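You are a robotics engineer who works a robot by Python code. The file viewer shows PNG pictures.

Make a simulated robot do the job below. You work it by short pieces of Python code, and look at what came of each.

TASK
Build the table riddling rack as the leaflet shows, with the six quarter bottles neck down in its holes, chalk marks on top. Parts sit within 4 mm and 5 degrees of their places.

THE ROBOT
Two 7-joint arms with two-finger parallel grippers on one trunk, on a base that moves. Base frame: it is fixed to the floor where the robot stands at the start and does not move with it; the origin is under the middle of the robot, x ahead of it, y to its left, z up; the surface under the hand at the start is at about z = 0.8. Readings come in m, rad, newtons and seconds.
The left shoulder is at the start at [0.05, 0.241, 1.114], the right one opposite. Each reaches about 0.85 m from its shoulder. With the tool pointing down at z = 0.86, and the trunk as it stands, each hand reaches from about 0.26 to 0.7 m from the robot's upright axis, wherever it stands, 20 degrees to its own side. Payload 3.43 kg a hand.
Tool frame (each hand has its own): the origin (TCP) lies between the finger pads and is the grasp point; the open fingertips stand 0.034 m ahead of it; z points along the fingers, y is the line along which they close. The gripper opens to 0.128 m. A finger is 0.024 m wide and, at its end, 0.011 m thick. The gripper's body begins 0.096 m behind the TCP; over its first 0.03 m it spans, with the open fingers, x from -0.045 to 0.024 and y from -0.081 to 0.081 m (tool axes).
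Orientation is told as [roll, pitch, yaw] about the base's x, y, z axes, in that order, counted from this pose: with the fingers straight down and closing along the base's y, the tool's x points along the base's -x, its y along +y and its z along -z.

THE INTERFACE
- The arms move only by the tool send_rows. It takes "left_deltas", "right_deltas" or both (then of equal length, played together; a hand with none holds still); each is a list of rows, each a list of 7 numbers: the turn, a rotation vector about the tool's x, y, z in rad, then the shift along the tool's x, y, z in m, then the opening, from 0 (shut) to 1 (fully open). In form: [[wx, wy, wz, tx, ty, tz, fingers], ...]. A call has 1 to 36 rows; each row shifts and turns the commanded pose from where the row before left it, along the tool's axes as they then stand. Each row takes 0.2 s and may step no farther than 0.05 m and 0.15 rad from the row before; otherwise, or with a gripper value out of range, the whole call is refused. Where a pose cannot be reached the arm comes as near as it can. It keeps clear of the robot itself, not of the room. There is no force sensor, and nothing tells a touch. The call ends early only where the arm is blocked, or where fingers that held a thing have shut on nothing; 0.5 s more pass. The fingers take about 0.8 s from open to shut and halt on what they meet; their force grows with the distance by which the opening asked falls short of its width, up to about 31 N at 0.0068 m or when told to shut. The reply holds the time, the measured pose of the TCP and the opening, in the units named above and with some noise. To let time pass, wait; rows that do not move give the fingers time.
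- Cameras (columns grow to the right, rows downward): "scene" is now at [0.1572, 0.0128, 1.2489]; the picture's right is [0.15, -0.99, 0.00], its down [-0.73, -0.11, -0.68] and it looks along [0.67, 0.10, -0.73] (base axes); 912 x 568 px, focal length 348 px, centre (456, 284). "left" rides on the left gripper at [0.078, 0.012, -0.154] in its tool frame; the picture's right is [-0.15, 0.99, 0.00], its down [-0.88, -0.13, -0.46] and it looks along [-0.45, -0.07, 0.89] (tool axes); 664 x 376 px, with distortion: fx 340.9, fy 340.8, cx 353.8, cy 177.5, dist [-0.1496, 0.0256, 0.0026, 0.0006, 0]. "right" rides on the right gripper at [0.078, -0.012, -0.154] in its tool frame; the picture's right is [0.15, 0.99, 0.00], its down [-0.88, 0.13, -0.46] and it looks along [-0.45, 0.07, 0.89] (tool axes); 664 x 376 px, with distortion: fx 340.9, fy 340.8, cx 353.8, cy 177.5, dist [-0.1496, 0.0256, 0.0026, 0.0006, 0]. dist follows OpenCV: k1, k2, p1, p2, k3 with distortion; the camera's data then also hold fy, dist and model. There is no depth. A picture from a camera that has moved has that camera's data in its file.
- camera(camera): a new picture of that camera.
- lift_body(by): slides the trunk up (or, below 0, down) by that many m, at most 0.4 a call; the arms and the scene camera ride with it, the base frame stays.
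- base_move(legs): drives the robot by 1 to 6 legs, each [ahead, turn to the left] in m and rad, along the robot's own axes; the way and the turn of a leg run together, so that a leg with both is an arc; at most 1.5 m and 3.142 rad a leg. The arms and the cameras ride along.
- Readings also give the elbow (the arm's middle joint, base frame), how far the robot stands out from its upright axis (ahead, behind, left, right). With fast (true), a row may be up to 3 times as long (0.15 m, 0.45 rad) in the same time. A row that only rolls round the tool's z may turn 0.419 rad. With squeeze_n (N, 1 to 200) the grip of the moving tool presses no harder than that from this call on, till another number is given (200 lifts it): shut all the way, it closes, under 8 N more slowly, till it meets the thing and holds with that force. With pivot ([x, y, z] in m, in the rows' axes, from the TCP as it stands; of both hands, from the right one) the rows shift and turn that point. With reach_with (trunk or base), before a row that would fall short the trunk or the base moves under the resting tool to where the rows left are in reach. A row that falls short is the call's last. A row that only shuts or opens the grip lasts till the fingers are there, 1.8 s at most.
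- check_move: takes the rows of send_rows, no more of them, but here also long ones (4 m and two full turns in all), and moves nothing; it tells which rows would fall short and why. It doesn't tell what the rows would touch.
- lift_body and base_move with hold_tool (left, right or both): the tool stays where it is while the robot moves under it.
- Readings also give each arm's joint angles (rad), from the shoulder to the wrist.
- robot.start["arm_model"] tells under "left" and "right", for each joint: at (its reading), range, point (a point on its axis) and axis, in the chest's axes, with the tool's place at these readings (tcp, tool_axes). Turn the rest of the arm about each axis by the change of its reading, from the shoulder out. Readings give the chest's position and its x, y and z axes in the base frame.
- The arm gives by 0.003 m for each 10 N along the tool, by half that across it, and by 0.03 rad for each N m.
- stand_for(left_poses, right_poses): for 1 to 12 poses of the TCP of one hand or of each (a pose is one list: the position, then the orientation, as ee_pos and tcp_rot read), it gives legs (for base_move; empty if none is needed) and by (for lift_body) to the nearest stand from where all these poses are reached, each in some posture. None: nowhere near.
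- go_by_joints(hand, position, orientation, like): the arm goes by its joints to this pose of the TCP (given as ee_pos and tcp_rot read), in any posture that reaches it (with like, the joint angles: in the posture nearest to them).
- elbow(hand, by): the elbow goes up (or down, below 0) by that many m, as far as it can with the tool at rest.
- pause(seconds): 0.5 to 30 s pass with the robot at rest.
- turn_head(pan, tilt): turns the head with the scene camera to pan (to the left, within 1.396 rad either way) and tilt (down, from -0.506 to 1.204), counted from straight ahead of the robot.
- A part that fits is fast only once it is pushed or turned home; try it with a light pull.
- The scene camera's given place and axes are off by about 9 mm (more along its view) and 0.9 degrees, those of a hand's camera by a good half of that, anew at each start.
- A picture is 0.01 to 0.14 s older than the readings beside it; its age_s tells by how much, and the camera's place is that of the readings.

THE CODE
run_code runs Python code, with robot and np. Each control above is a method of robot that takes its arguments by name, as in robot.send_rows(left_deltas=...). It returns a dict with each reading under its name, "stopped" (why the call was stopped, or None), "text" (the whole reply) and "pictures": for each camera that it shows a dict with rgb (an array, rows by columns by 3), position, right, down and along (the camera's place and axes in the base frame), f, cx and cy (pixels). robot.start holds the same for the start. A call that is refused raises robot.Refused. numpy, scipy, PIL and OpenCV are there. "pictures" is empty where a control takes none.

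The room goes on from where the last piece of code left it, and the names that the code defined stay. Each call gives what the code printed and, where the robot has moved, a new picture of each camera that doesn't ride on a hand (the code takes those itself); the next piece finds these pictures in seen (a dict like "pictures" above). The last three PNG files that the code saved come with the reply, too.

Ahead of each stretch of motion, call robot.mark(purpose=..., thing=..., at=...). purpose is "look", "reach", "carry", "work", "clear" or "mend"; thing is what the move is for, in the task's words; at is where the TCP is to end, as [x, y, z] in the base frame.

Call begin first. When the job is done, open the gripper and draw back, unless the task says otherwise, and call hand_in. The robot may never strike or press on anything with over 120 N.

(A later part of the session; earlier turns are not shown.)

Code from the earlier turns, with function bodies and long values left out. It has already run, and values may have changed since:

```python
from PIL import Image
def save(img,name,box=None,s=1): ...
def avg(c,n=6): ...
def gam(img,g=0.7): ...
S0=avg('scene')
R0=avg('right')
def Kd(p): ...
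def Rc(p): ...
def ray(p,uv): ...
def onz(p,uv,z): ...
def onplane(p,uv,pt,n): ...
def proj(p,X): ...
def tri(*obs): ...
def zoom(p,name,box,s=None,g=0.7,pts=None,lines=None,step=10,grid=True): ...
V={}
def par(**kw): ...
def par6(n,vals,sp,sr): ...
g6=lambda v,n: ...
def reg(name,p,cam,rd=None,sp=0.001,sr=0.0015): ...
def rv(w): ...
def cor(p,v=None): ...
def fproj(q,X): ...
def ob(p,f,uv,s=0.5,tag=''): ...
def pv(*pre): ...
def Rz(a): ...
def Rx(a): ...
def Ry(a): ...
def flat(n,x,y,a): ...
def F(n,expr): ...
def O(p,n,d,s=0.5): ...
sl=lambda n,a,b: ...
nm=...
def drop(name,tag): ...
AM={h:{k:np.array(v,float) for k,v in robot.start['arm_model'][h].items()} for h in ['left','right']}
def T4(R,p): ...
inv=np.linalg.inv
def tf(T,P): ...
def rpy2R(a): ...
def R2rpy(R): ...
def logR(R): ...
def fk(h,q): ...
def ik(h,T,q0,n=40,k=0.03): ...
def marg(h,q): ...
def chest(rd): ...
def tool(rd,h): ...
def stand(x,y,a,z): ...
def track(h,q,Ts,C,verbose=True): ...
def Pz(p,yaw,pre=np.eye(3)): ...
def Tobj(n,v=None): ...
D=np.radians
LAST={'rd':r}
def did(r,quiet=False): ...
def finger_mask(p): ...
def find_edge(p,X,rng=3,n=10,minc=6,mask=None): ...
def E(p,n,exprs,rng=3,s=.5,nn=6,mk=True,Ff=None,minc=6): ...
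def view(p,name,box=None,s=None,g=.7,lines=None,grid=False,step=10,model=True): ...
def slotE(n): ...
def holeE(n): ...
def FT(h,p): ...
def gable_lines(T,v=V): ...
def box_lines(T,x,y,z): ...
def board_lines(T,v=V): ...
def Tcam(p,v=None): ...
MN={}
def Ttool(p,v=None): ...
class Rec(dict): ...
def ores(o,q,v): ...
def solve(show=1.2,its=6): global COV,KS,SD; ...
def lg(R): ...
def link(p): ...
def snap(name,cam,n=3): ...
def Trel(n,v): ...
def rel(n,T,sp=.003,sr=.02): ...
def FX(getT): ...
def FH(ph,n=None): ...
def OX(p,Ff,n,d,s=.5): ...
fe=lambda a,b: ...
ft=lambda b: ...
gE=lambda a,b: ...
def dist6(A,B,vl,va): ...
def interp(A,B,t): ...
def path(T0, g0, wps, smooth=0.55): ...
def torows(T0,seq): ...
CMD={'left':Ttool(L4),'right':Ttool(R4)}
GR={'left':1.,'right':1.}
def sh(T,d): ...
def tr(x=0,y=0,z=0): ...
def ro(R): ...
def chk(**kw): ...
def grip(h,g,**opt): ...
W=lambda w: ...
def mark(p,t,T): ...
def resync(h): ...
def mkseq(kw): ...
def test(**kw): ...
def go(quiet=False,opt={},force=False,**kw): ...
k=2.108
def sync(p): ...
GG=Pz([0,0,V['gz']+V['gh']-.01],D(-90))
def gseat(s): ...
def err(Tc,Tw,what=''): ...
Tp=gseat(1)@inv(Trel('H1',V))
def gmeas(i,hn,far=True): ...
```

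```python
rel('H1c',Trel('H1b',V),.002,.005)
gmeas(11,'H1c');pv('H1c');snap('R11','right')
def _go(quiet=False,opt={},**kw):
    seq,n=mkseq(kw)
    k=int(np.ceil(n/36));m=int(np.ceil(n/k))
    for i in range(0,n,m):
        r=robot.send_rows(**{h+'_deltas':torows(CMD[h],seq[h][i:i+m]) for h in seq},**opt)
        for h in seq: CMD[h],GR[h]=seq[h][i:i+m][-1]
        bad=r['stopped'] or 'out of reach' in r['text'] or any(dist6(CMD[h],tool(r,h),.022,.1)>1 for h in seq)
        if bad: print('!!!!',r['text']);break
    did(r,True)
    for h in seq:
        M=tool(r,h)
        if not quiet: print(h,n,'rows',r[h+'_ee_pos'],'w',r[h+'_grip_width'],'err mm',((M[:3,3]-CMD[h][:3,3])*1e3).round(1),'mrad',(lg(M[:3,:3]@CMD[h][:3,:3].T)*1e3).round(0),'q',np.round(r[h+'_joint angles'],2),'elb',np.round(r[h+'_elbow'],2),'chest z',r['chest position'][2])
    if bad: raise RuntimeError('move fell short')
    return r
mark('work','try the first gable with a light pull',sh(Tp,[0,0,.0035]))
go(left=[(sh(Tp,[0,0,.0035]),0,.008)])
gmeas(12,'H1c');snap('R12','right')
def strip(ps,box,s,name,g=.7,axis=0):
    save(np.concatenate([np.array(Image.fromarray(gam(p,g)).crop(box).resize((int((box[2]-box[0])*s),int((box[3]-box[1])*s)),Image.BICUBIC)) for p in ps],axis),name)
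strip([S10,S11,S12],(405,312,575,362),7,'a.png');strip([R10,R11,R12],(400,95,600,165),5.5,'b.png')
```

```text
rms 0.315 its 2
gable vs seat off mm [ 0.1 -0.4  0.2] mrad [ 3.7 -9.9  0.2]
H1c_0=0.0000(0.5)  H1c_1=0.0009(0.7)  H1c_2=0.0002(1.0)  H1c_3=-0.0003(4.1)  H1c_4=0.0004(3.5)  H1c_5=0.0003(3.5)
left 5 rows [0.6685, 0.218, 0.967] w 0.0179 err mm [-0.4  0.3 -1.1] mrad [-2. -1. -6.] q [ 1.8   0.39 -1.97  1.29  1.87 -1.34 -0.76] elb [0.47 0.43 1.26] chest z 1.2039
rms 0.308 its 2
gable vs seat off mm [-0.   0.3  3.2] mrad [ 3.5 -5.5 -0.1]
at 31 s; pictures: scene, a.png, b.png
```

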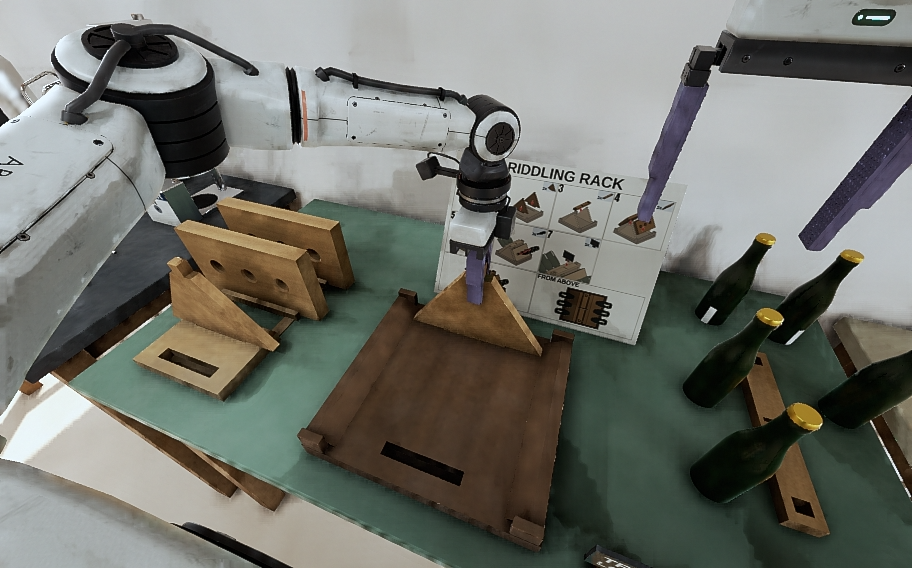

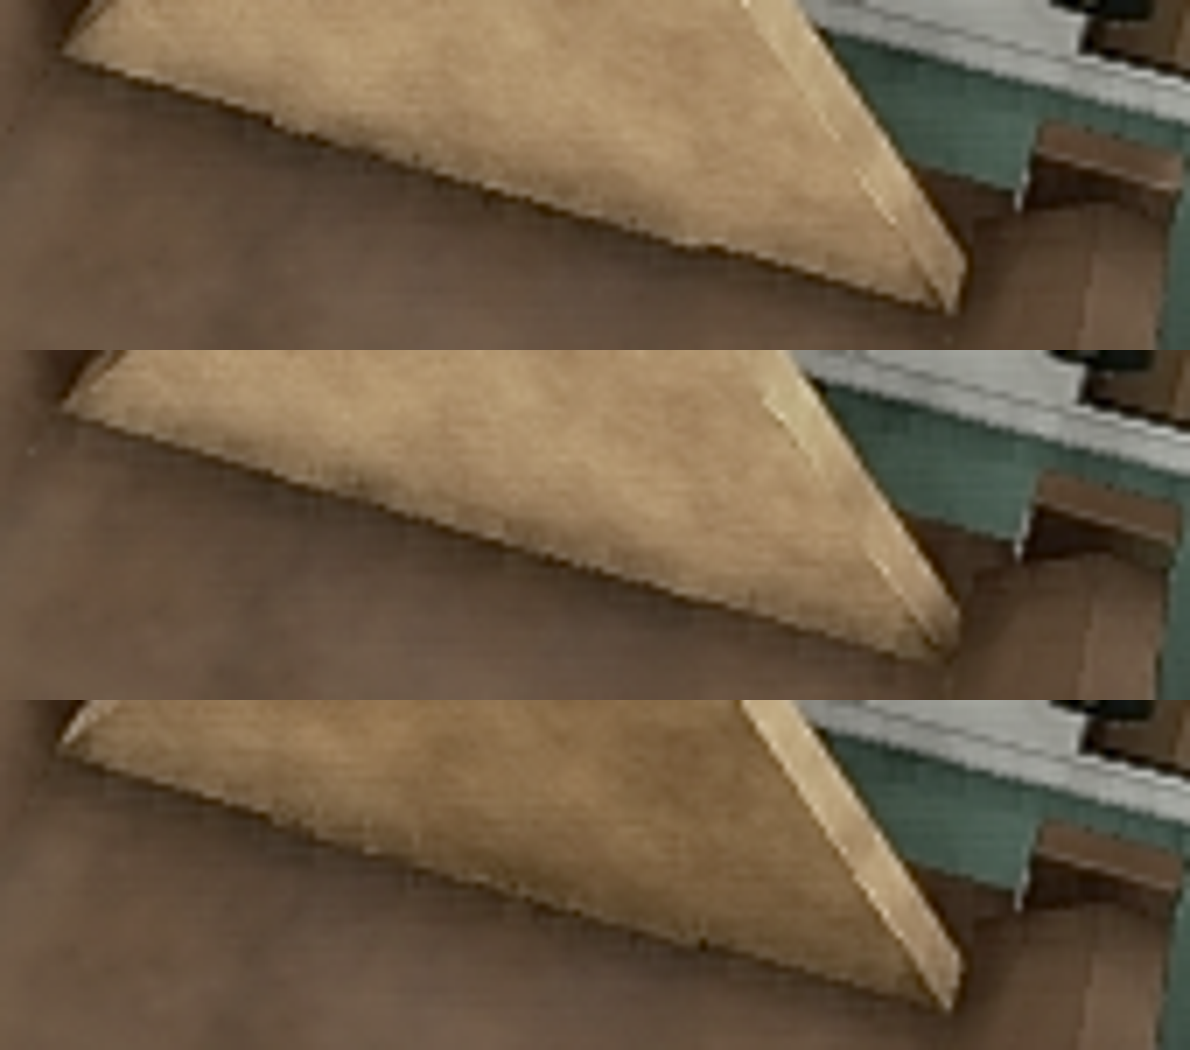

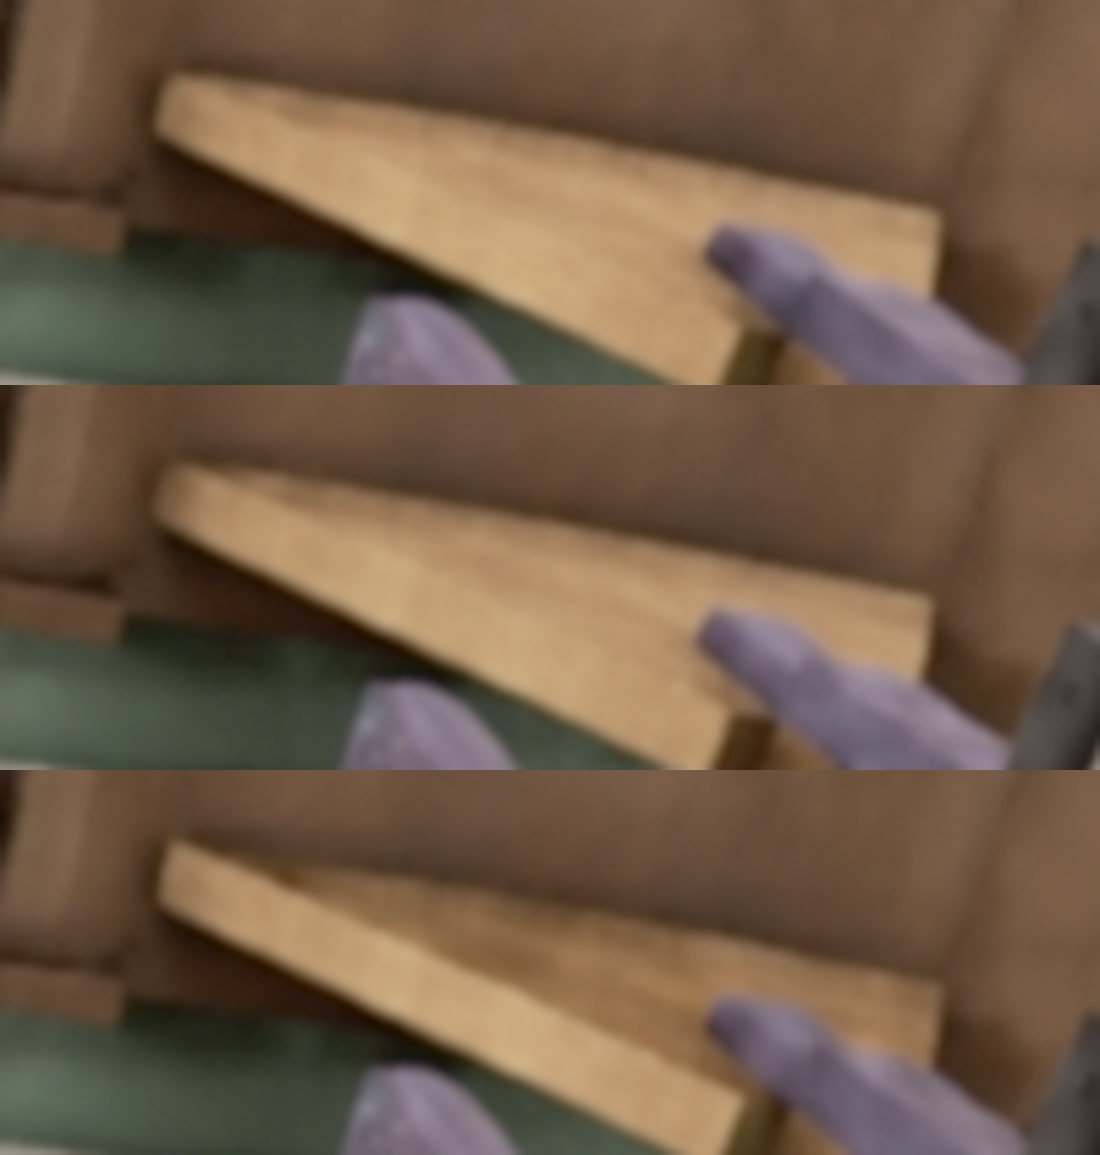

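```python
mark('work','seat the first gable',Tp)
go(left=[(sh(Tp,[0,0,-.002]),0,.006)])
mark('clear','first gable',sh(Tp,[0,0,.09]))
grip('left',W(.05))
Tg=Tobj('G2')@GG
mark('reach','second gable of the riddling rack',Tg)
go(left=[(sh(Tp,[0,0,.10]),W(.05),.03),(sh(Tg,[0,-.03,.105]),W(.05),.045),(sh(Tg,[0,0,.07]),W(.05),.03),(sh(Tg,[0,0,.04]),W(.05),.025)])
snap('L13','left');snap('S13','scene')
E(L13,'G2',[gE('+','+'),gE('-','+'),"[(-gt,-gw,gz),(gt,-gw,gz)]"],2.5,.5)
solve();sync(L13)
view(L13,'a.png',lines=gable_lines(Tobj('G2'))+board_lines(Tobj('D1'))+board_lines(Tobj('D2')))
```

```text
left 3 rows [0.6687, 0.218, 0.9644] w 0.0179 err mm [-0.2  0.3  1.8] mrad [-2. -1. -6.] q [ 1.8   0.39 -1.97  1.29  1.87 -1.34 -0.76] elb [0.47 0.44 1.26] chest z 1.2041
left width 0.0502 err mm [-0.3  1.4 -0.8] mrad [-2. -1. -7.]
left 19 rows [0.5534, 0.6872, 0.9972] w 0.0502 err mm [-0.9 -0.6 -0.5] mrad [ 0.  0. -4.] q [ 2.1   1.43 -2.1   1.34  1.64 -1.59 -1.7 ] elb [0.25 0.66 1.23] chest z 1.2034
rms 0.307 its 3
  big S0 D1:(-dt,-dl,0) [233.5 234.3] [1.2 0.6]
a.png box (0, 0, 664, 376) scale 2.108
at 36 s; pictures: scene, a.png
```

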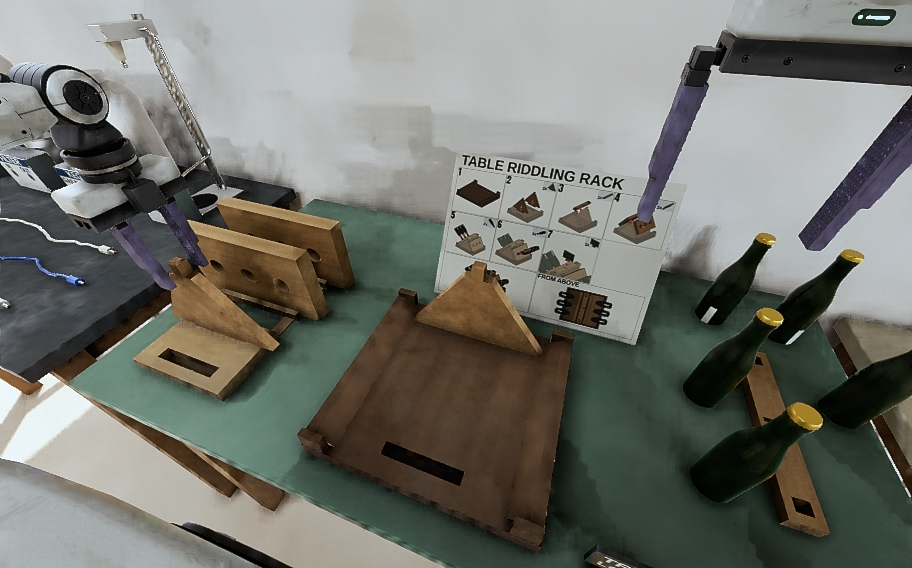

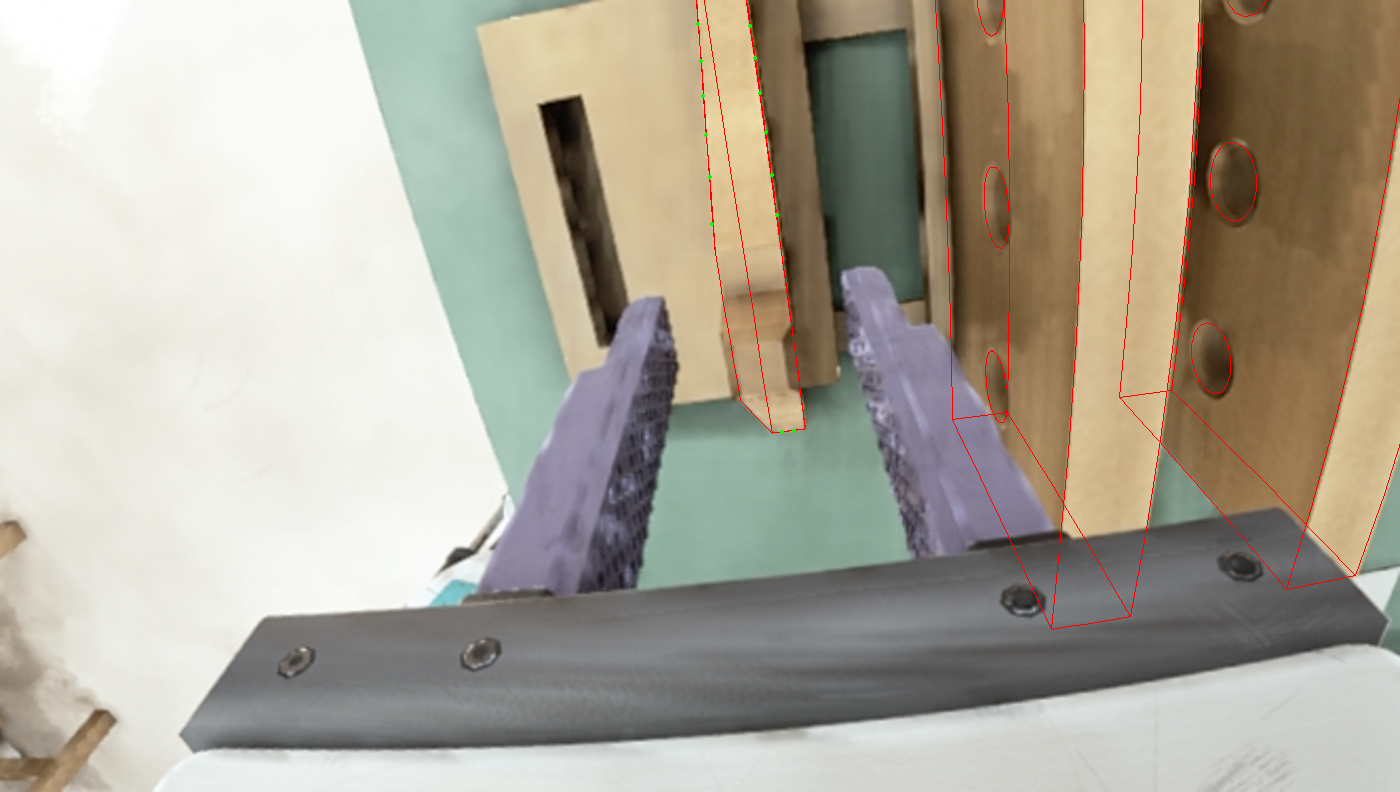

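```python
E(L13,'D1',["[(-dt,-.07,dh),(-dt,dl,dh)]","[(dt,-.07,dh),(dt,dl,dh)]"],3,.5)
E(L13,'D2',["[(-dt,-.12,dh),(-dt,0,dh)]","[(dt,-dl,dh),(dt,0,dh)]"],3,.5)
O(L13,'D2',{'(-dt,0,dz)':(1233.5/k-.5,183/k-.5),'(-dt,-ds,dz)':(1212/k-.5,360/k-.5)},.8)
solve();sync(L13);Tg=Tobj('G2')@GG
go(left=[(Tg,W(.04),.02)])
grip('left',0)
snap('L14','left');Hg=inv(GG);Hg[0,3]=(inv(Ttool(L14))@Tobj('G2'))[0,3];print(Hg[:3,3]);rel('H2',Hg,.0012,.007)
Tp=gseat(-1)@inv(Hg)
mark('carry','second gable to the near slot of the base',Tp)
A=CMD['left'].copy()
go(left=[(sh(A,[0,0,.035]),0,.012),(sh(A,[0,0,.07]),0,.025),(sh(A,[-.05,-.15,.085]),0,.04),(sh(Tp,[0,0,.075]),0,.04),(sh(Tp,[0,0,.032]),0,.02)])
snap('L15','left');snap('S15','scene');snap('R15','right')
LL=gable_lines(Ttool(L15)@Trel('H2',V))+gable_lines(gseat(1))+[F('B',e)(V) for e in slotE('-')]
view(L15,'a.png',lines=LL);view(S15,'b.png',(300,230,600,560),lines=LL)
```

```text
rms 0.305 its 2
left 4 rows [0.5543, 0.688, 0.9592] w 0.0397 err mm [0.1 0.4 1.2] mrad [-1.  1.  8.] q [ 2.01  1.43 -2.12  1.33  1.66 -1.48 -1.69] elb [0.26 0.66 1.22] chest z 1.2034
left width 0.0174 err mm [0.1 0.4 1.2] mrad [-1.  1.  6.]
[0.0004 0.     0.1549]
left 21 rows [0.428, 0.2354, 0.9963] w 0.0175 err mm [ 2.  -0.5 -0.2] mrad [-1.  1.  6.] q [ 2.04  0.7  -1.95  2.32  1.8  -1.29 -0.06] elb [0.41 0.53 1.31] chest z 1.2041
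a.png box (0, 0, 664, 376) scale 2.108
b.png box (300, 230, 600, 560) scale 3.182
at 43 s; pictures: scene, a.png, b.png
```

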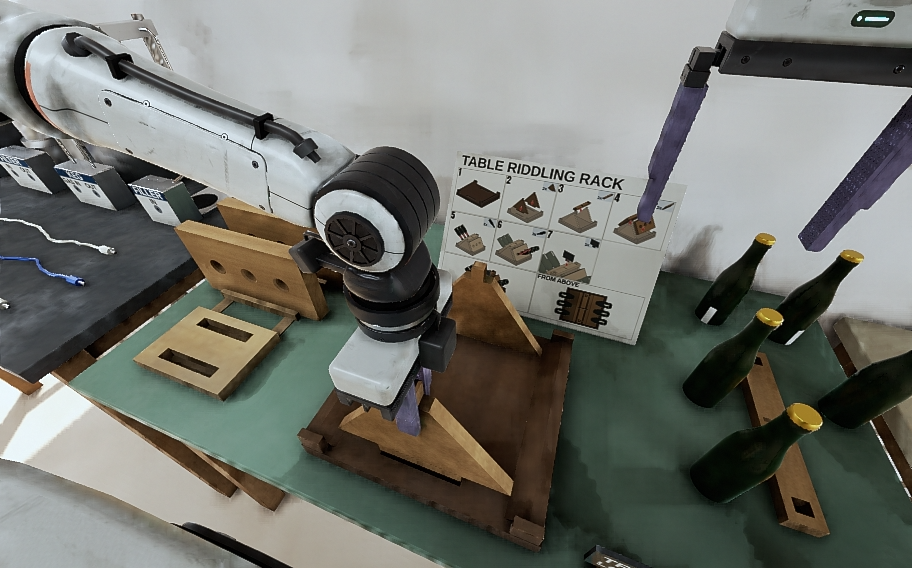

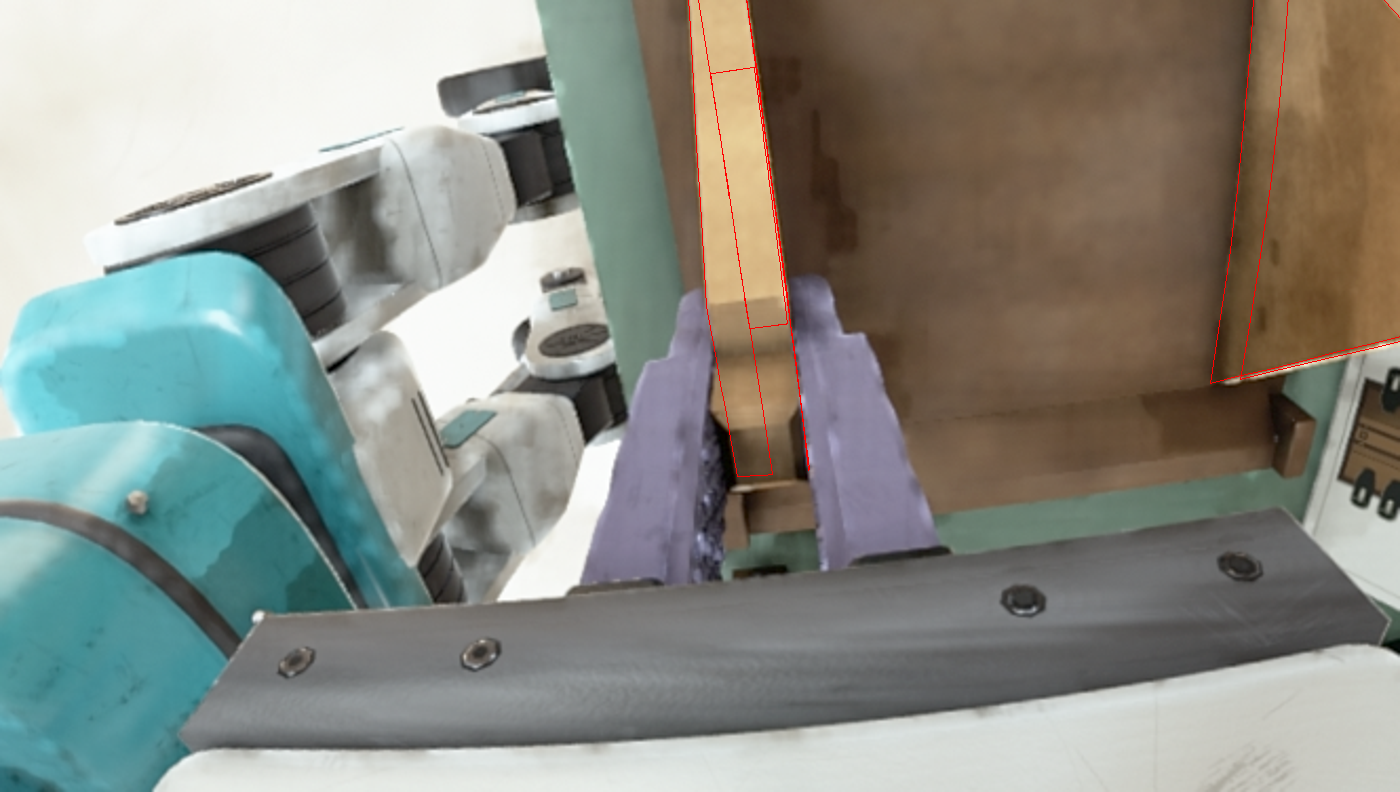

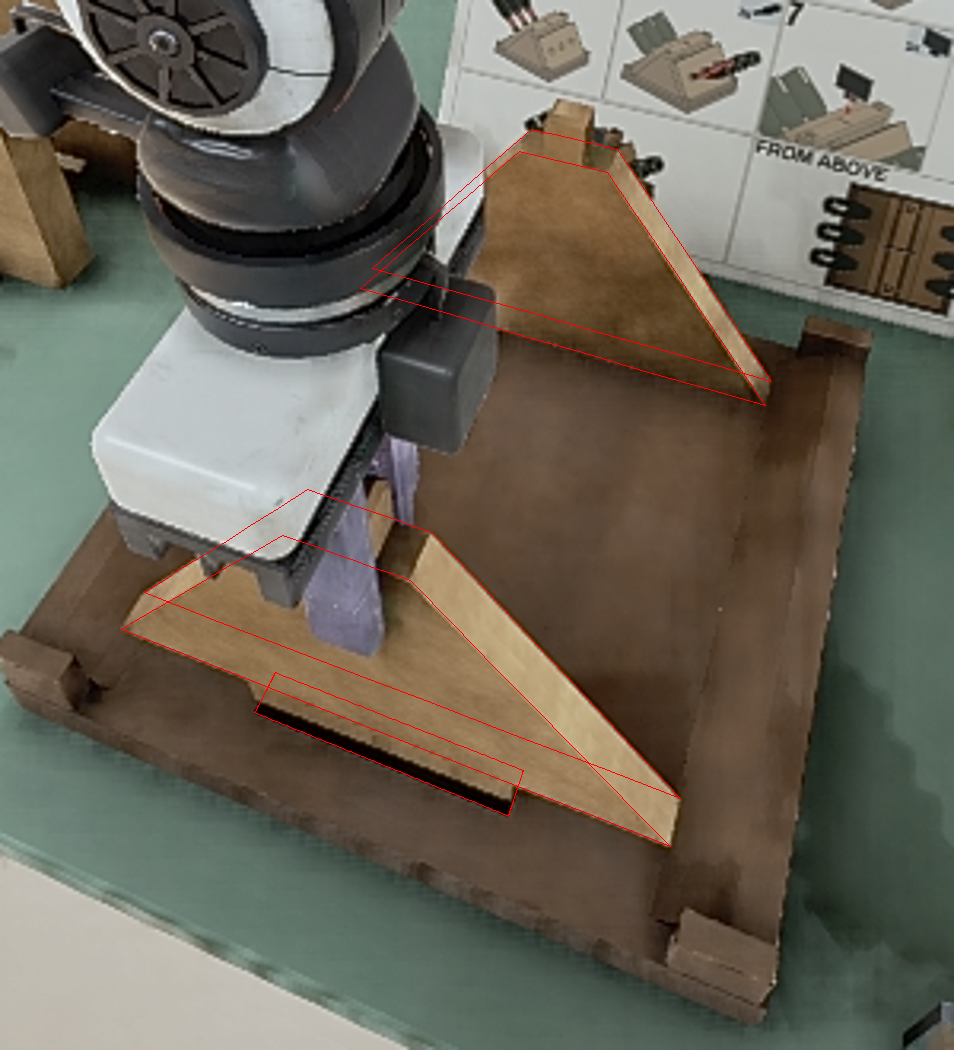

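```python
sn=slotE('-');Fh=FH(L15,'H2')
E(S15,'B',[sn[1],"[(-bl,-bw,0),(-bl,bw,0)]"],1.5,.35);O(S15,'B',{nm['nNL']:(300+255/3.182-.5,230+711/3.182-.5),nm['nNR']:(300+509/3.182-.5,230+815/3.182-.5)},.5)
E(L15,'B',["[(-bl,-.03,bh),(-bl,.08,bh)]","[(-.05,-bw,bh),(.13,-bw,bh)]"][:1],3,.5)
E(L15,'H2',[gE('+','+'),gE('-','+')],2.5,.5,Ff=Fh)
E(S15,'H2',[gE('+','-'),"[(-gt,-gw,gz),(-gt,-.062,gz)]","[(-gt,gw,gz),(-gt,.062,gz)]","[(-gt,-gw,gz),(gt,-gw,gz)]","[(-gt,gw,gz),(gt,gw,gz)]"],2.5,.4,Ff=Fh)
solve();err(Ttool(L15)@Trel('H2',V),gseat(-1),'gable vs seat')
sync(L15);Tp=gseat(-1)@inv(Trel('H2',V))
go(left=[(sh(Tp,[0,0,.026]),0,.006),(sh(Tp,[0,0,.008]),0,.005)])
if abs(LAST['rd']['left_ee_pos'][2]-CMD['left'][2,3])<.003:
    mark('work','press the second gable home',Tp)
    go(left=[(sh(Tp,[0,0,-.006]),0,.006)])
rel('H2b',Trel('H2',V),.001,.005)
gmeas(16,'H2b',False)
view(S16,'b.png',(300,380,600,560))
```

```text
rms 0.301 its 2
gable vs seat off mm [ 1.4 -1.1 32. ] mrad [0.8 0.8 3.8]
left 7 rows [0.4265, 0.2378, 0.9746] w 0.0175 err mm [0.4 1.7 2. ] mrad [-2.  3. -4.] q [ 2.    0.7  -2.    2.33  1.72 -1.24 -0.04] elb [0.42 0.52 1.3 ] chest z 1.2043
left 5 rows [0.427, 0.2358, 0.9639] w 0.0175 err mm [ 0.9 -0.3  5.3] mrad [ 0.  0. -4.] q [ 1.98  0.69 -2.01  2.33  1.69 -1.23 -0.04] elb [0.42 0.52 1.29] chest z 1.2053
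rms 0.298 its 2
gable vs seat off mm [ 0.6  0.3 -0.2] mrad [ 1.4  0.5 -4.2]
b.png box (300, 380, 600, 560) scale 4.667
at 46 s; pictures: scene, b.png
```

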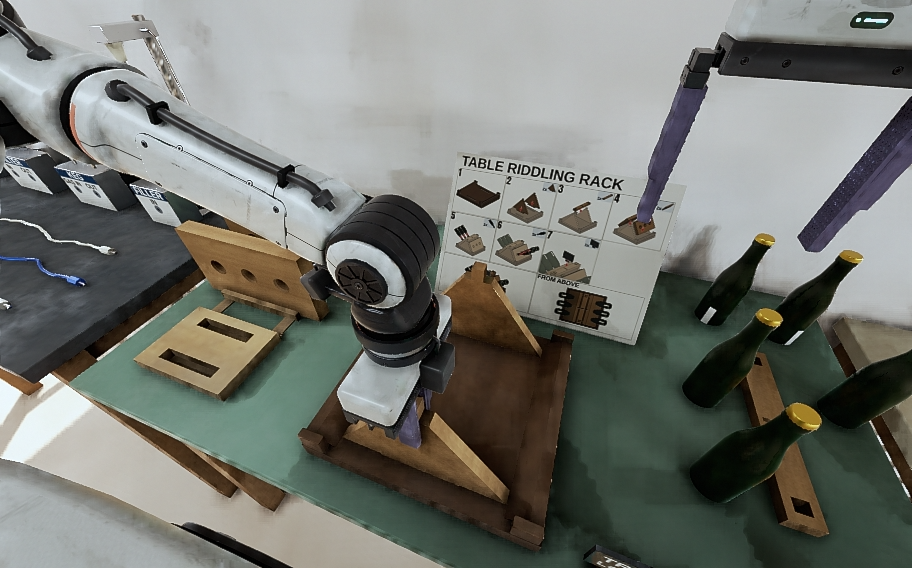

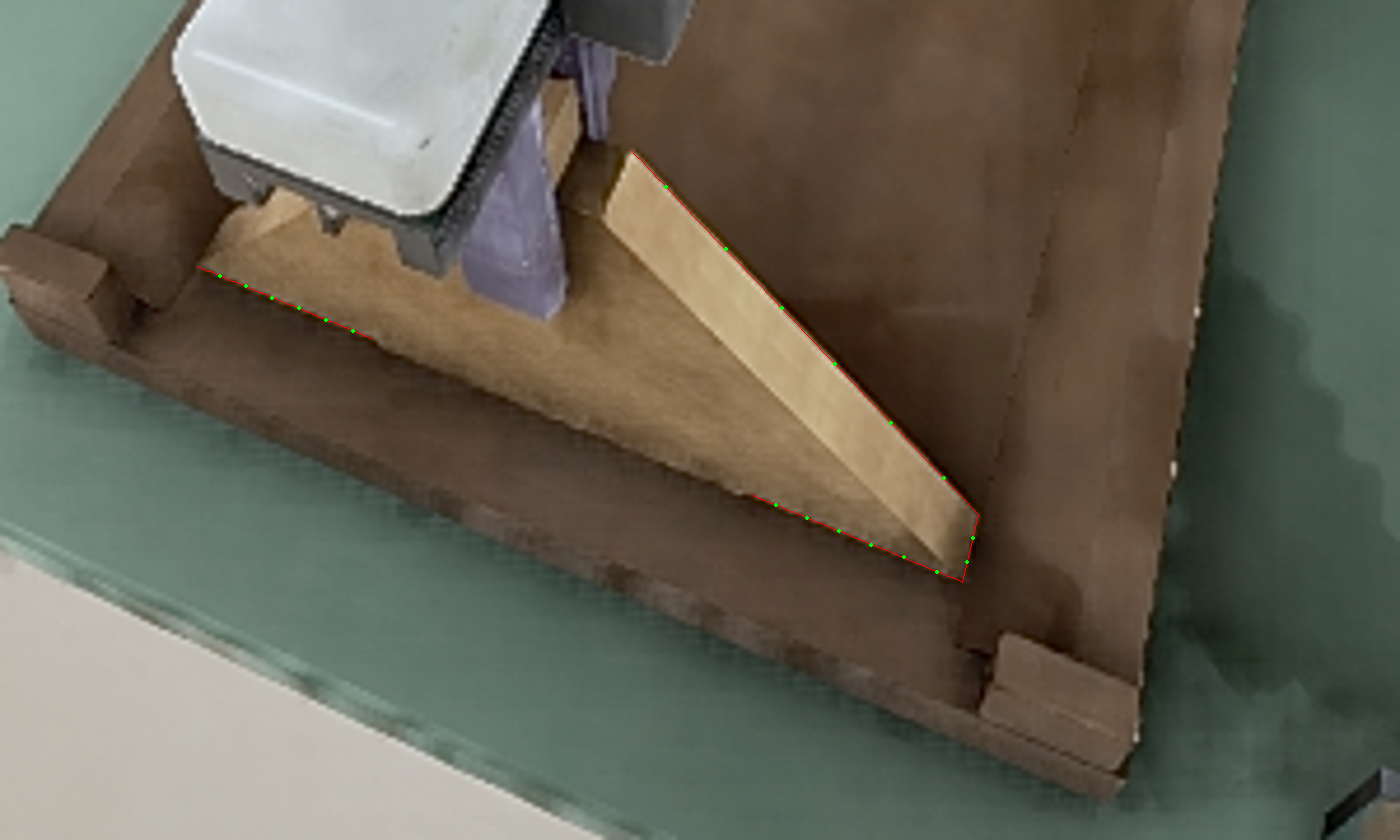

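```python
from scipy.interpolate import PchipInterpolator
ZK=np.array([0,.07,.085,.1,.115,.13,.145,.16,.175,.19]);r0=[.027,.027,.027,.025,.021,.017,.0145,.0135,.013,.013]
for i,x in enumerate(r0): par(**{f'pr{i}':(x,.003)})
def prof(v,z): return np.interp(z,ZK,[v[f'pr{i}'] for i in range(len(ZK))])
def sil(p,getT,side,z0,z1):
    Cw=cor(p)['position'];z=np.linspace(z0,z1,int((z1-z0)/.005)+2)
    def f(v):
        T=getT(v);c=(Cw-T[:3,3])@T[:3,:3];r=prof(v,z);dr=(prof(v,z+.005)-prof(v,z-.005))/.01
        th=np.arctan2(c[1],c[0])+side*np.arccos(np.clip((r+dr*(c[2]-z))/np.hypot(c[0],c[1]),-1,1))
        return tf(T,np.c_[r*np.cos(th),r*np.sin(th),z])
    return f
def ES(p,n,side,z0,z1,rng=3,s=.5,getT=None,nn=None):
    tag=f'S{n}:{side}{z0}';drop(p['name'],tag)
    f=sil(p,getT or (lambda v:Tobj(n,v)),side,z0,z1)
    pts=[];m=finger_mask(p);nn=nn or max(1,int((z1-z0)/.025));zz=np.linspace(z0,z1,nn+1)
    for a,b in zip(zz[:-1],zz[1:]): pts+=list(find_edge(p,sil(p,getT or (lambda v:Tobj(n,v)),side,a,b)(V),rng,2,4,m))
    if pts: ob(p,f,np.array(pts),s*max(1,np.sqrt(len(pts)/6)),tag)
for it,rg in enumerate([4,2.5]):
    for a in [(S0,'T1',1,.01,.185),(S0,'T1',-1,.01,.185),(S3,'T1',1,.01,.185),(S3,'T1',-1,.01,.185),(S4,'T2',1,.01,.185),(S4,'T2',-1,.01,.185),(S4,'T3',1,.01,.185),(S4,'T3',-1,.01,.185),(S0,'T4',1,.01,.185),(S0,'T4',-1,.01,.185),(S4,'T6',1,.01,.185),(S4,'T6',-1,.01,.185),(S3,'T5',1,.01,.185),(S3,'T5',-1,.01,.185),(S4,'T5',1,.04,.185),(S4,'T5',-1,.06,.185),(L4,'T2',1,.01,.18),(L4,'T2',-1,.01,.18),(L4,'T3',1,.01,.18),(L4,'T3',-1,.01,.18),(R4,'T4',1,.01,.18),(R4,'T4',-1,.01,.18),(R0,'T3',1,.01,.18),(R0,'T3',-1,.01,.18)]:
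        ES(*a,rng=rg)
    solve(show=2)
pv('pr','ch');print({n:(round(V[n+'_x'],4),round(V[n+'_y'],4)) for n in ['T1','T2','T3','T4','T5','T6']})
view(S3,'a.png',(610,190,900,555),grid=True);view(S4,'b.png',(670,220,912,515),grid=True)
```

```text
rms 0.344 its 4
  big L4 ST2:10.01 [ 94.1 132.3] [ 0.   0.2 -1.   0.   3.3 -0.5 -0.6 -0.2 -0.2]
rms 0.33 its 6
pr0=0.0262(0.3)  pr1=0.0264(0.2)  pr2=0.0272(0.2)  pr3=0.0257(0.3)  pr4=0.0223(0.3)  pr5=0.0171(0.4)  pr6=0.0140(0.2)  pr7=0.0125(0.2)  pr8=0.0115(0.2)  pr9=0.0124(2.6)
ch=0.1992(0.7)
{'T1': (np.float64(0.3937), np.float64(-0.2766)), 'T2': (np.float64(0.5239), np.float64(-0.1631)), 'T3': (np.float64(0.6712), np.float64(-0.1785)), 'T4': (np.float64(0.694), np.float64(-0.3887)), 'T5': (np.float64(0.8574), np.float64(-0.354)), 'T6': (np.float64(0.873), np.float64(-0.2366))}
a.png box (610, 190, 900, 555) scale 2.877
b.png box (670, 220, 912, 515) scale 3.559
at 46 s; pictures: a.png, b.png
```

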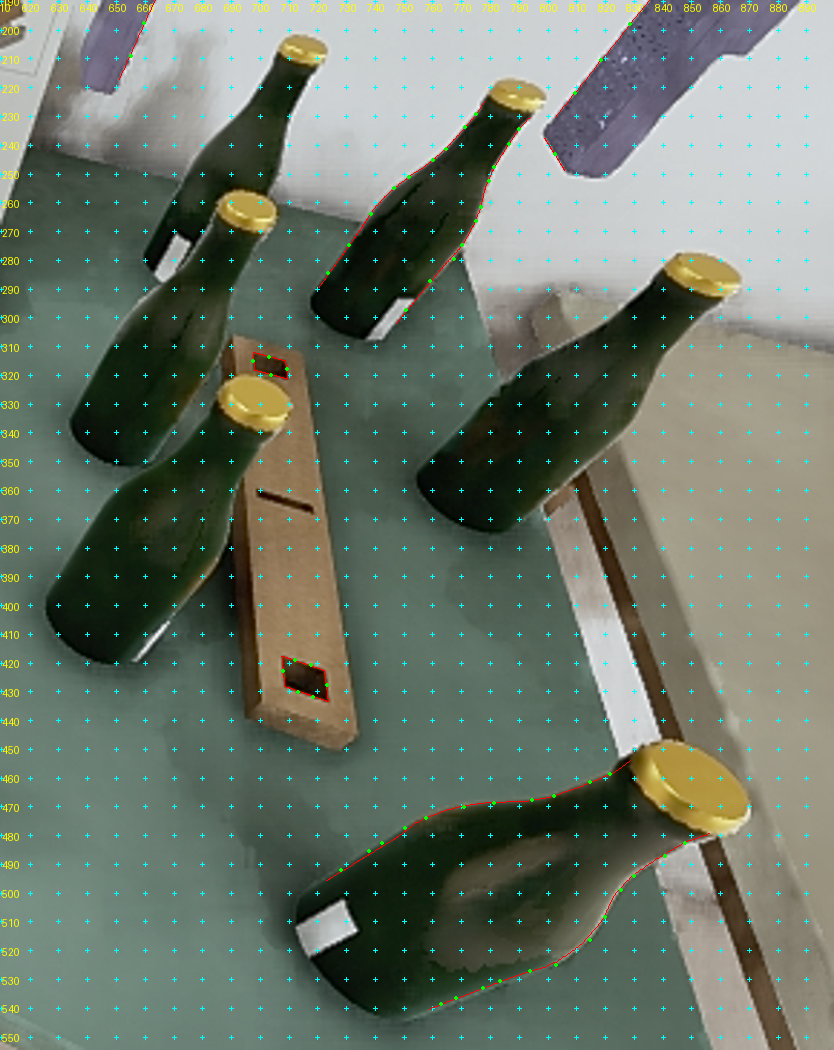

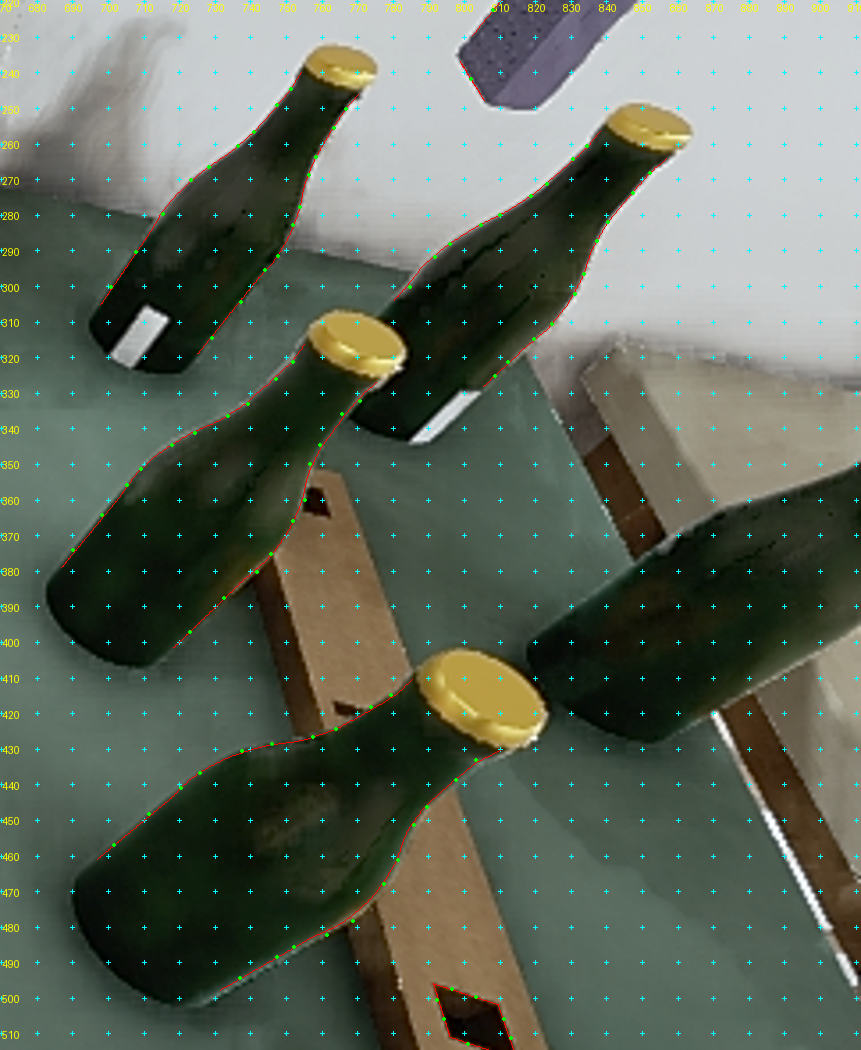

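```python
def gboxes(h,w):
    B=[(np.eye(4),(-.024,.024),(-.081,.081),(-.135,-.096)),(np.eye(4),(-.052,-.024),(-.02,.02),(-.16,-.115)),(MN[h],(-.017,.017),(-.017,.017),(-.03,.002)),(np.eye(4),(.03,.08),(-.02,.02),(-.205,-.165))]
    for s in (1,-1):
        f=lambda a,b:tuple(sorted((s*(w/2+a),s*(w/2+b))))
        B+=[(np.eye(4),(-.012,.012),f(0,.011),(.006,.034)),(np.eye(4),(-.012,.012),f(0,.017),(-.08,.006)),(np.eye(4),(-.018,.018),f(0,.018),(-.096,-.08))]
    return B
def boxpts(T,x,y,z,d=.008):
    g=[np.linspace(a,b,max(2,int(np.ceil((b-a)/d))+1)) for a,b in (x,y,z)];P=np.stack(np.meshgrid(*g,indexing='ij'),-1)
    m=np.ones(P.shape[:3],bool);m[1:-1,1:-1,1:-1]=False;return tf(T,P[m])
th=np.linspace(0,2*np.pi,19)
CY=[np.c_[r_*np.cos(th),r_*np.sin(th),0*th+z] for z,r_ in [(-.137,.036),(-.155,.038),(-.175,.038),(-.195,.036)]]
WS=[np.c_[.05*np.cos(a)*np.cos(th),.05*np.cos(a)*np.sin(th),0*th-.236+.05*np.sin(a)] for a in np.linspace(-1.3,1.3,7)]
_gp={}
def gpts(h,w,fing=True):
    key=(h,round(w,3),fing)
    if key not in _gp: _gp[key]=np.concatenate([boxpts(*b) for b in gboxes(h,w)[:(99 if fing else 4)]]+CY+WS)
    return _gp[key]
def glines(h,T,w): return sum([box_lines(T@b[0],*b[1:]) for b in gboxes(h,w)],[])+[tf(T,c) for c in CY+WS]
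def sd_box(T,x,y,z):
    Ti=inv(T);c=np.mean([x,y,z],1);e=np.ptp([x,y,z],axis=1)/2
    def f(P):
        q=np.abs(tf(Ti,P)-c)-e;return np.linalg.norm(np.maximum(q,0),axis=1)+np.minimum(q.max(1),0)
    return f
def brad(z): return np.interp(z,[0,.09,.1,.115,.13,.145,.16,.175,.188,.2],[.027,.027,.026,.0225,.0175,.0145,.013,.012,.0135,.0135])
def sd_bot(T):
    Ti=inv(T)
    def f(P):
        q=tf(Ti,P);a=np.hypot(q[:,0],q[:,1])-brad(q[:,2]);b=np.abs(q[:,2]-.1)-.1
        return np.hypot(np.maximum(a,0),np.maximum(b,0))+np.minimum(np.maximum(a,b),0)
    return f
BP=np.concatenate([np.c_[brad(z)*np.cos(th),brad(z)*np.sin(th),0*th+z] for z in np.linspace(0,.2,21)])
SL=np.arctan2(V['gh'],V['gw']-V['gv']);print('slope',np.degrees(SL))
def sd_gable(T):
    Ti=inv(T);b=sd_box(T,(-.009,.009),(-.01,.01),(.1,V['gz']+V['gh']+.027))
    def f(P):
        q=tf(Ti,P);z=q[:,2]-V['gz']
        return np.minimum(b(P),np.max([np.abs(q[:,0])-.009,(np.abs(q[:,1])-V['gw'])*np.sin(SL)+z*np.cos(SL),z-V['gh']],0))
    return f
TB=Tobj('B')
WORLD={'table':sd_box(T4(Rz(-.077),[.341,.12,0]),(0,.72),(-.53,.77),(.7,V['zt'])),'table2':sd_box(T4(Rz(-.077),[.341,.12,0]),(-.05,.72),(-1.5,-.55),(.7,V['zt'])),
'base':sd_box(TB,(-.16,.16),(-.175,.175),(0,.029)),'railL':sd_box(TB,(-.16,.16),(.135,.175),(0,.06)),'railR':sd_box(TB,(-.16,.16),(-.175,-.135),(0,.06)),
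'gF':sd_gable(gseat(1)),'gN':sd_gable(gseat(-1)),'leaf':sd_box(T4(Rz(-.077)@Ry(.63),[.77,.135,.803]),(0,.2),(-.225,.225),(0,.32)),
'sign':sd_box(T4(Rz(-.05),[.385,-.035,.803]),(-.02,.02),(-.05,.05),(0,.075)),'holder':sd_box(Tobj('G1'),(-.04,.12),(-.11,.11),(0,.021))}
for n in ['D1','D2']: WORLD[n]=sd_box(Tobj(n),(-.016,.016),(-.145,.145),(0,.16))
for i in range(1,7): WORLD[f'T{i}']=sd_bot(Tobj(f'T{i}'))
def clear(P,skip=(),rad=0):
    d={k:(f(P)-rad).min() for k,f in WORLD.items() if k not in skip};return d
def worst(ds,n=3):
    d={k:min(x[k] for x in ds) for k in ds[0]};return [(k,round(float(d[k])*1e3)) for k in sorted(d,key=d.get)[:n]]
view(S7,'a.png',(390,40,570,300),lines=glines('left',Ttool(L7),.018),model=False)
view(S15,'b.png',(270,130,480,450),lines=glines('left',Ttool(L15),.018),model=False)
for tl in [10,14,18,22,26]:
    GRg=Pz([0,0,.004+.012*np.sin(D(tl))],0,Ry(D(-tl)))@tr(0,0,-.034);T=Tobj('Rg')@GRg
    print(tl,T[:3,2],worst([clear(tf(sh(T,[0,0,z]),gpts('right',.07))) for z in np.arange(0,.22,.02)],4))
```

```text
slope 54.960922051036654
a.png box (390, 40, 570, 300) scale 4.038
b.png box (270, 130, 480, 450) scale 3.281
10 [ 0.1733 -0.0117 -0.9848] [('table', 4), ('T3', 15), ('T2', 55), ('T4', 57)]
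14 [ 0.2414 -0.0163 -0.9703] [('table', 4), ('T3', 21), ('T2', 45), ('T4', 60)]
18 [ 0.3083 -0.0208 -0.9511] [('table', 4), ('T3', 22), ('T2', 34), ('T4', 60)]
22 [ 0.3738 -0.0252 -0.9272] [('table', 4), ('T3', 24), ('T2', 25), ('T1', 52)]
26 [ 0.4374 -0.0295 -0.8988] [('table', 4), ('T2', 16), ('T3', 24), ('T1', 41)]
at 46 s; pictures: a.png, b.png
```

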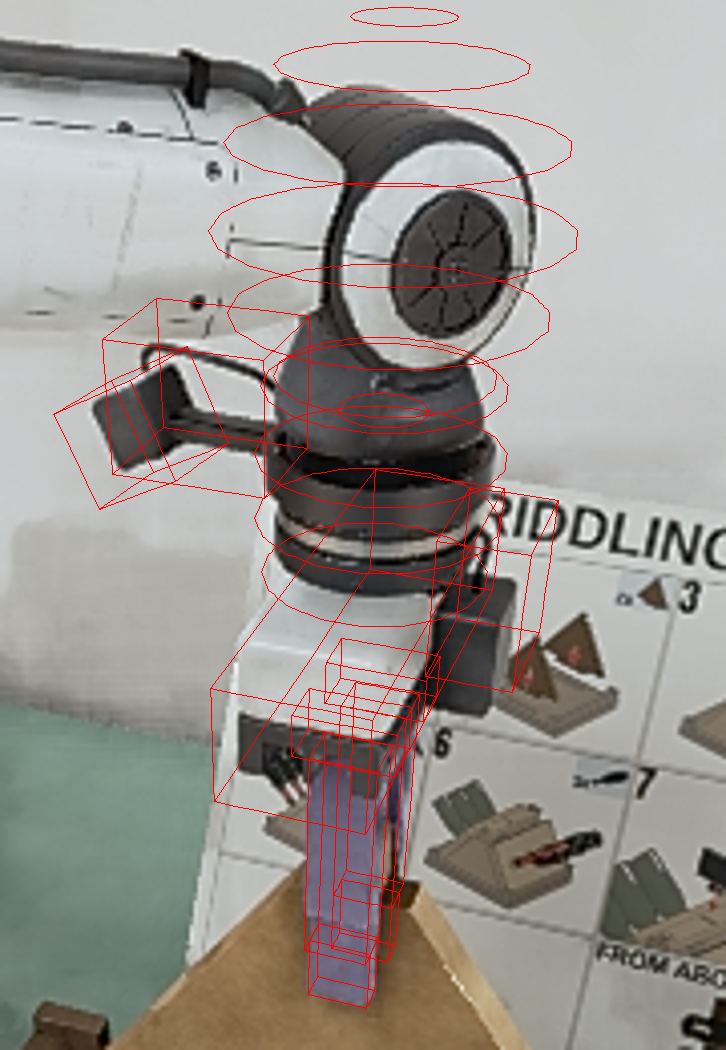

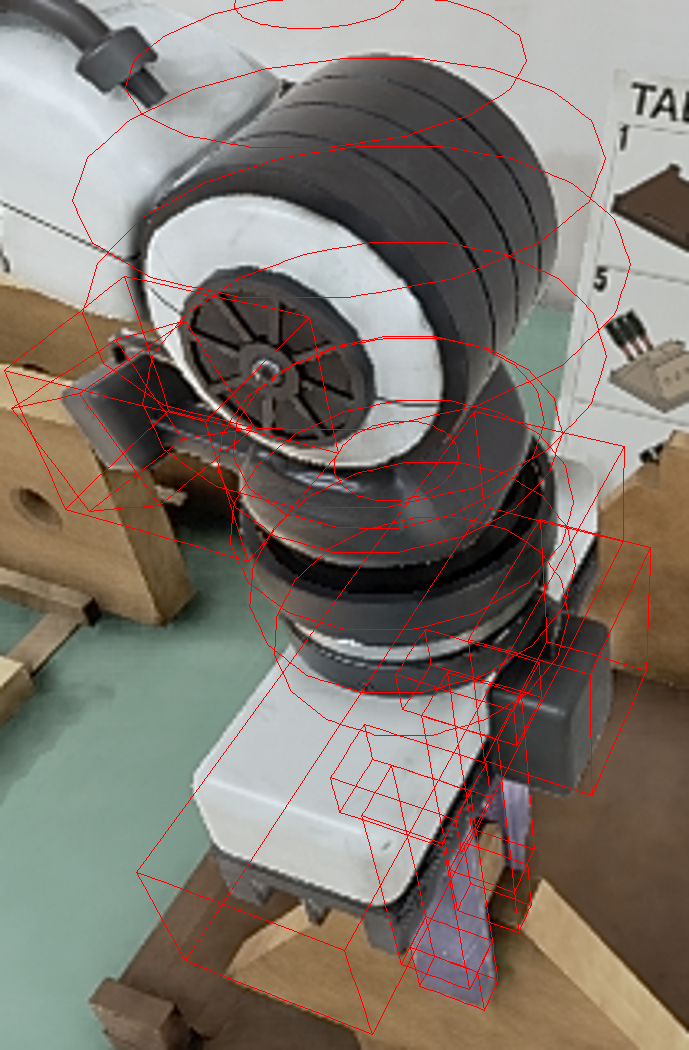

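```python
tl=18;GRg=Pz([0,0,.004+.012*np.sin(D(tl))],0,Ry(D(-tl)))@tr(0,0,-.034);Tr=Tobj('Rg')@GRg
def rseat(): return Tobj('B')@tr(0,0,V['bh']+V['gh'])
def dseat(s):
    # board frame: x across (hole axis), y along, z up the board; -x face outward ; s=+1 left, -1 right
    return Tobj('B')@ro(Rz(-s*np.pi/2))@tr(-V['gw'],0,V['bh'])@ro(Ry(np.pi/2-SL))@tr(-V['dt'],0,0)
GB=Pz([0,0,V['dh']-.030],D(-90),Ry(D(20)))@tr(0,0,-.034);Td=Tobj('D1')@GB;print(Td)
chk(right=[(sh(Tr,[0,0,.22]),.5,0),(Tr,.5,0),(sh(Tr,[0,0,.25]),.5,0),(sh(rseat()@GRg,[0,0,.07]),.5,0),(rseat()@GRg,.5,0)])
chk(left=[(sh(Tp,[0,0,.1]),.5,0),(sh(Td,[0,0,.07]),.5,0),(Td,.5,0)])
# hole-and-edge grip for the right-hand seat: is there a posture?
rng=np.random.default_rng(0)
def iks(h,T,C,n=30):
    lo,hi=AM[h]['range'].T;out=[]
    for i in range(n):
        q,e=ik(h,inv(C)@T,rng.uniform(lo,hi),60)
        if e<1e-3: out.append((round(marg(h,q).min(),2),q.round(2),tf(C,fk(h,q)[1][3]).round(2)))
    return sorted(out,key=lambda a:-a[0])
def GC(sg): return T4(np.array([[0,sg,0],[0,0,sg],[1,0,0.]]).T,[V['dt']-.003-.034,0,(V['dh']+V['dz']+.0106)/2])
C=chest(LAST['rd'])
for sg in (1,-1):
    for s_ in (1,-1):
        print(sg,s_,(dseat(s_)@GC(sg))[:3,3]);[print('   ',a) for a in iks('left',dseat(s_)@GC(sg),C)[:3]]
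mark('clear','second gable',sh(Tp,[0,0,.1]))
go(left=[(sh(Tp,[0,0,-.001]),0,.01)],quiet=True);grip('left',W(.05))
mark('reach','ridge of the riddling rack',Tr)
go(left=[(sh(Tp,[0,0,.10]),W(.05),.03),(sh(Td,[0,-.02,.095]),W(.065),.045),(sh(Td,[0,0,.06]),W(.065),.03)],right=[(sh(Tr,[0,0,.245]),W(.075),.035),(sh(Tr,[0,0,.12]),W(.075),.03)])
snap('L17','left');snap('S17','scene');snap('R17','right')
def ridge_lines(T,v=V): return box_lines(T,(-v['rl'],v['rl']),(-v['rw'],v['rw']),(0,v['rt']))+sum([box_lines(T,(s*v['rsx']-v['rhx'],s*v['rsx']+v['rhx']),(-v['rhy'],v['rhy']),(v['rt'],v['rt']+1e-5))[:1] for s in (1,-1)],[])
view(R17,'a.png',lines=ridge_lines(Tobj('Rg')))
```

```text
[[ 0.0751  0.9968  0.0273  0.6633]
 [ 0.9367 -0.0799  0.3409  0.6679]
 [ 0.342   0.     -0.9397  0.9652]
 [ 0.      0.      0.      1.    ]]
CHECK right hand would fall short: row 4, 5 (row 4: the arm would meet the other arm; short by 0.032 m and 0.0 rad; the last pose is in reach with the trunk moved by -0.1 m; with reach_with the robot looks for a place from which the rows are in reach)
CHECK every row is in reach
1 1 [0.5539 0.309  0.9549]
    (np.float64(0.83), array([ 1.34,  1.24, -1.65,  1.68, -0.66,  1.04,  0.02]), array([0.31, 0.63, 1.18]))
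    (np.float64(0.8), array([ 0.72,  1.16, -0.85,  1.68, -0.95,  1.21,  0.2 ]), array([0.3 , 0.62, 1.11]))
    (np.float64(0.64), array([ 0.49,  1.02, -0.48,  1.68, -1.13,  1.37,  0.3 ]), array([0.29, 0.61, 1.06]))
1 -1 [0.541  0.1447 0.9549]
    (np.float64(0.02), array([ 1.69, -0.37, -2.19,  1.06,  1.76, -1.99,  1.28]), array([0.45, 0.21, 1.23]))
    (np.float64(0.01), array([ 1.72, -0.39, -2.25,  1.06, -1.31,  1.95, -1.87]), array([0.44, 0.2 , 1.24]))
    (np.float64(0.0), array([ 1.73, -0.4 , -2.27,  1.06, -1.29,  1.94, -1.88]), array([0.44, 0.2 , 1.24]))
-1 1 [0.5539 0.309  0.9549]
    (np.float64(0.58), array([ 0.44,  0.97, -0.39,  1.68,  1.95, -1.42,  0.32]), array([0.29, 0.6 , 1.05]))
    (np.float64(0.48), array([ 0.39,  0.87, -0.25,  1.68,  1.85, -1.53,  0.36]), array([0.29, 0.58, 1.02]))
    (np.float64(0.35), array([ 0.36,  0.73, -0.1 ,  1.68,  1.73, -1.66,  0.39]), array([0.29, 0.55, 1.  ]))
-1 -1 [0.541  0.1447 0.9549]
    (np.float64(0.02), array([ 1.7 , -0.38, -2.22,  1.06,  1.79, -1.97, -1.87]), array([0.45, 0.21, 1.23]))
    (np.float64(0.01), array([ 1.68, -0.36, -2.18,  1.06, -1.39,  2.  ,  1.28]), array([0.45, 0.21, 1.23]))
    (np.float64(0.01), array([ 1.69, -0.37, -2.19,  1.06, -1.38,  1.99,  1.28]), array([0.45, 0.21, 1.23]))
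left width 0.0499 err mm [ 0.4  1.3 -0.7] mrad [ 0.  2. -4.]
left 18 rows [0.664, 0.67, 1.0258] w 0.0649 err mm [0.7 2.1 0.6] mrad [ 0.  2. -1.] q [ 1.99  1.03 -2.12  1.13  1.49 -1.51 -1.52] elb [0.36 0.6  1.26] chest z 1.2046
right 18 rows [0.6257, -0.2683, 0.962] w 0.0753 err mm [ 0.2  1.3 -1. ] mrad [0. 0. 1.] q [ 1.62  1.08 -1.68  1.7  -1.75  1.24 -2.49] elb [ 0.29 -0.4   1.21] chest z 1.2046
a.png box (0, 0, 664, 376) scale 2.108
at 51 s; pictures: scene, a.png
```

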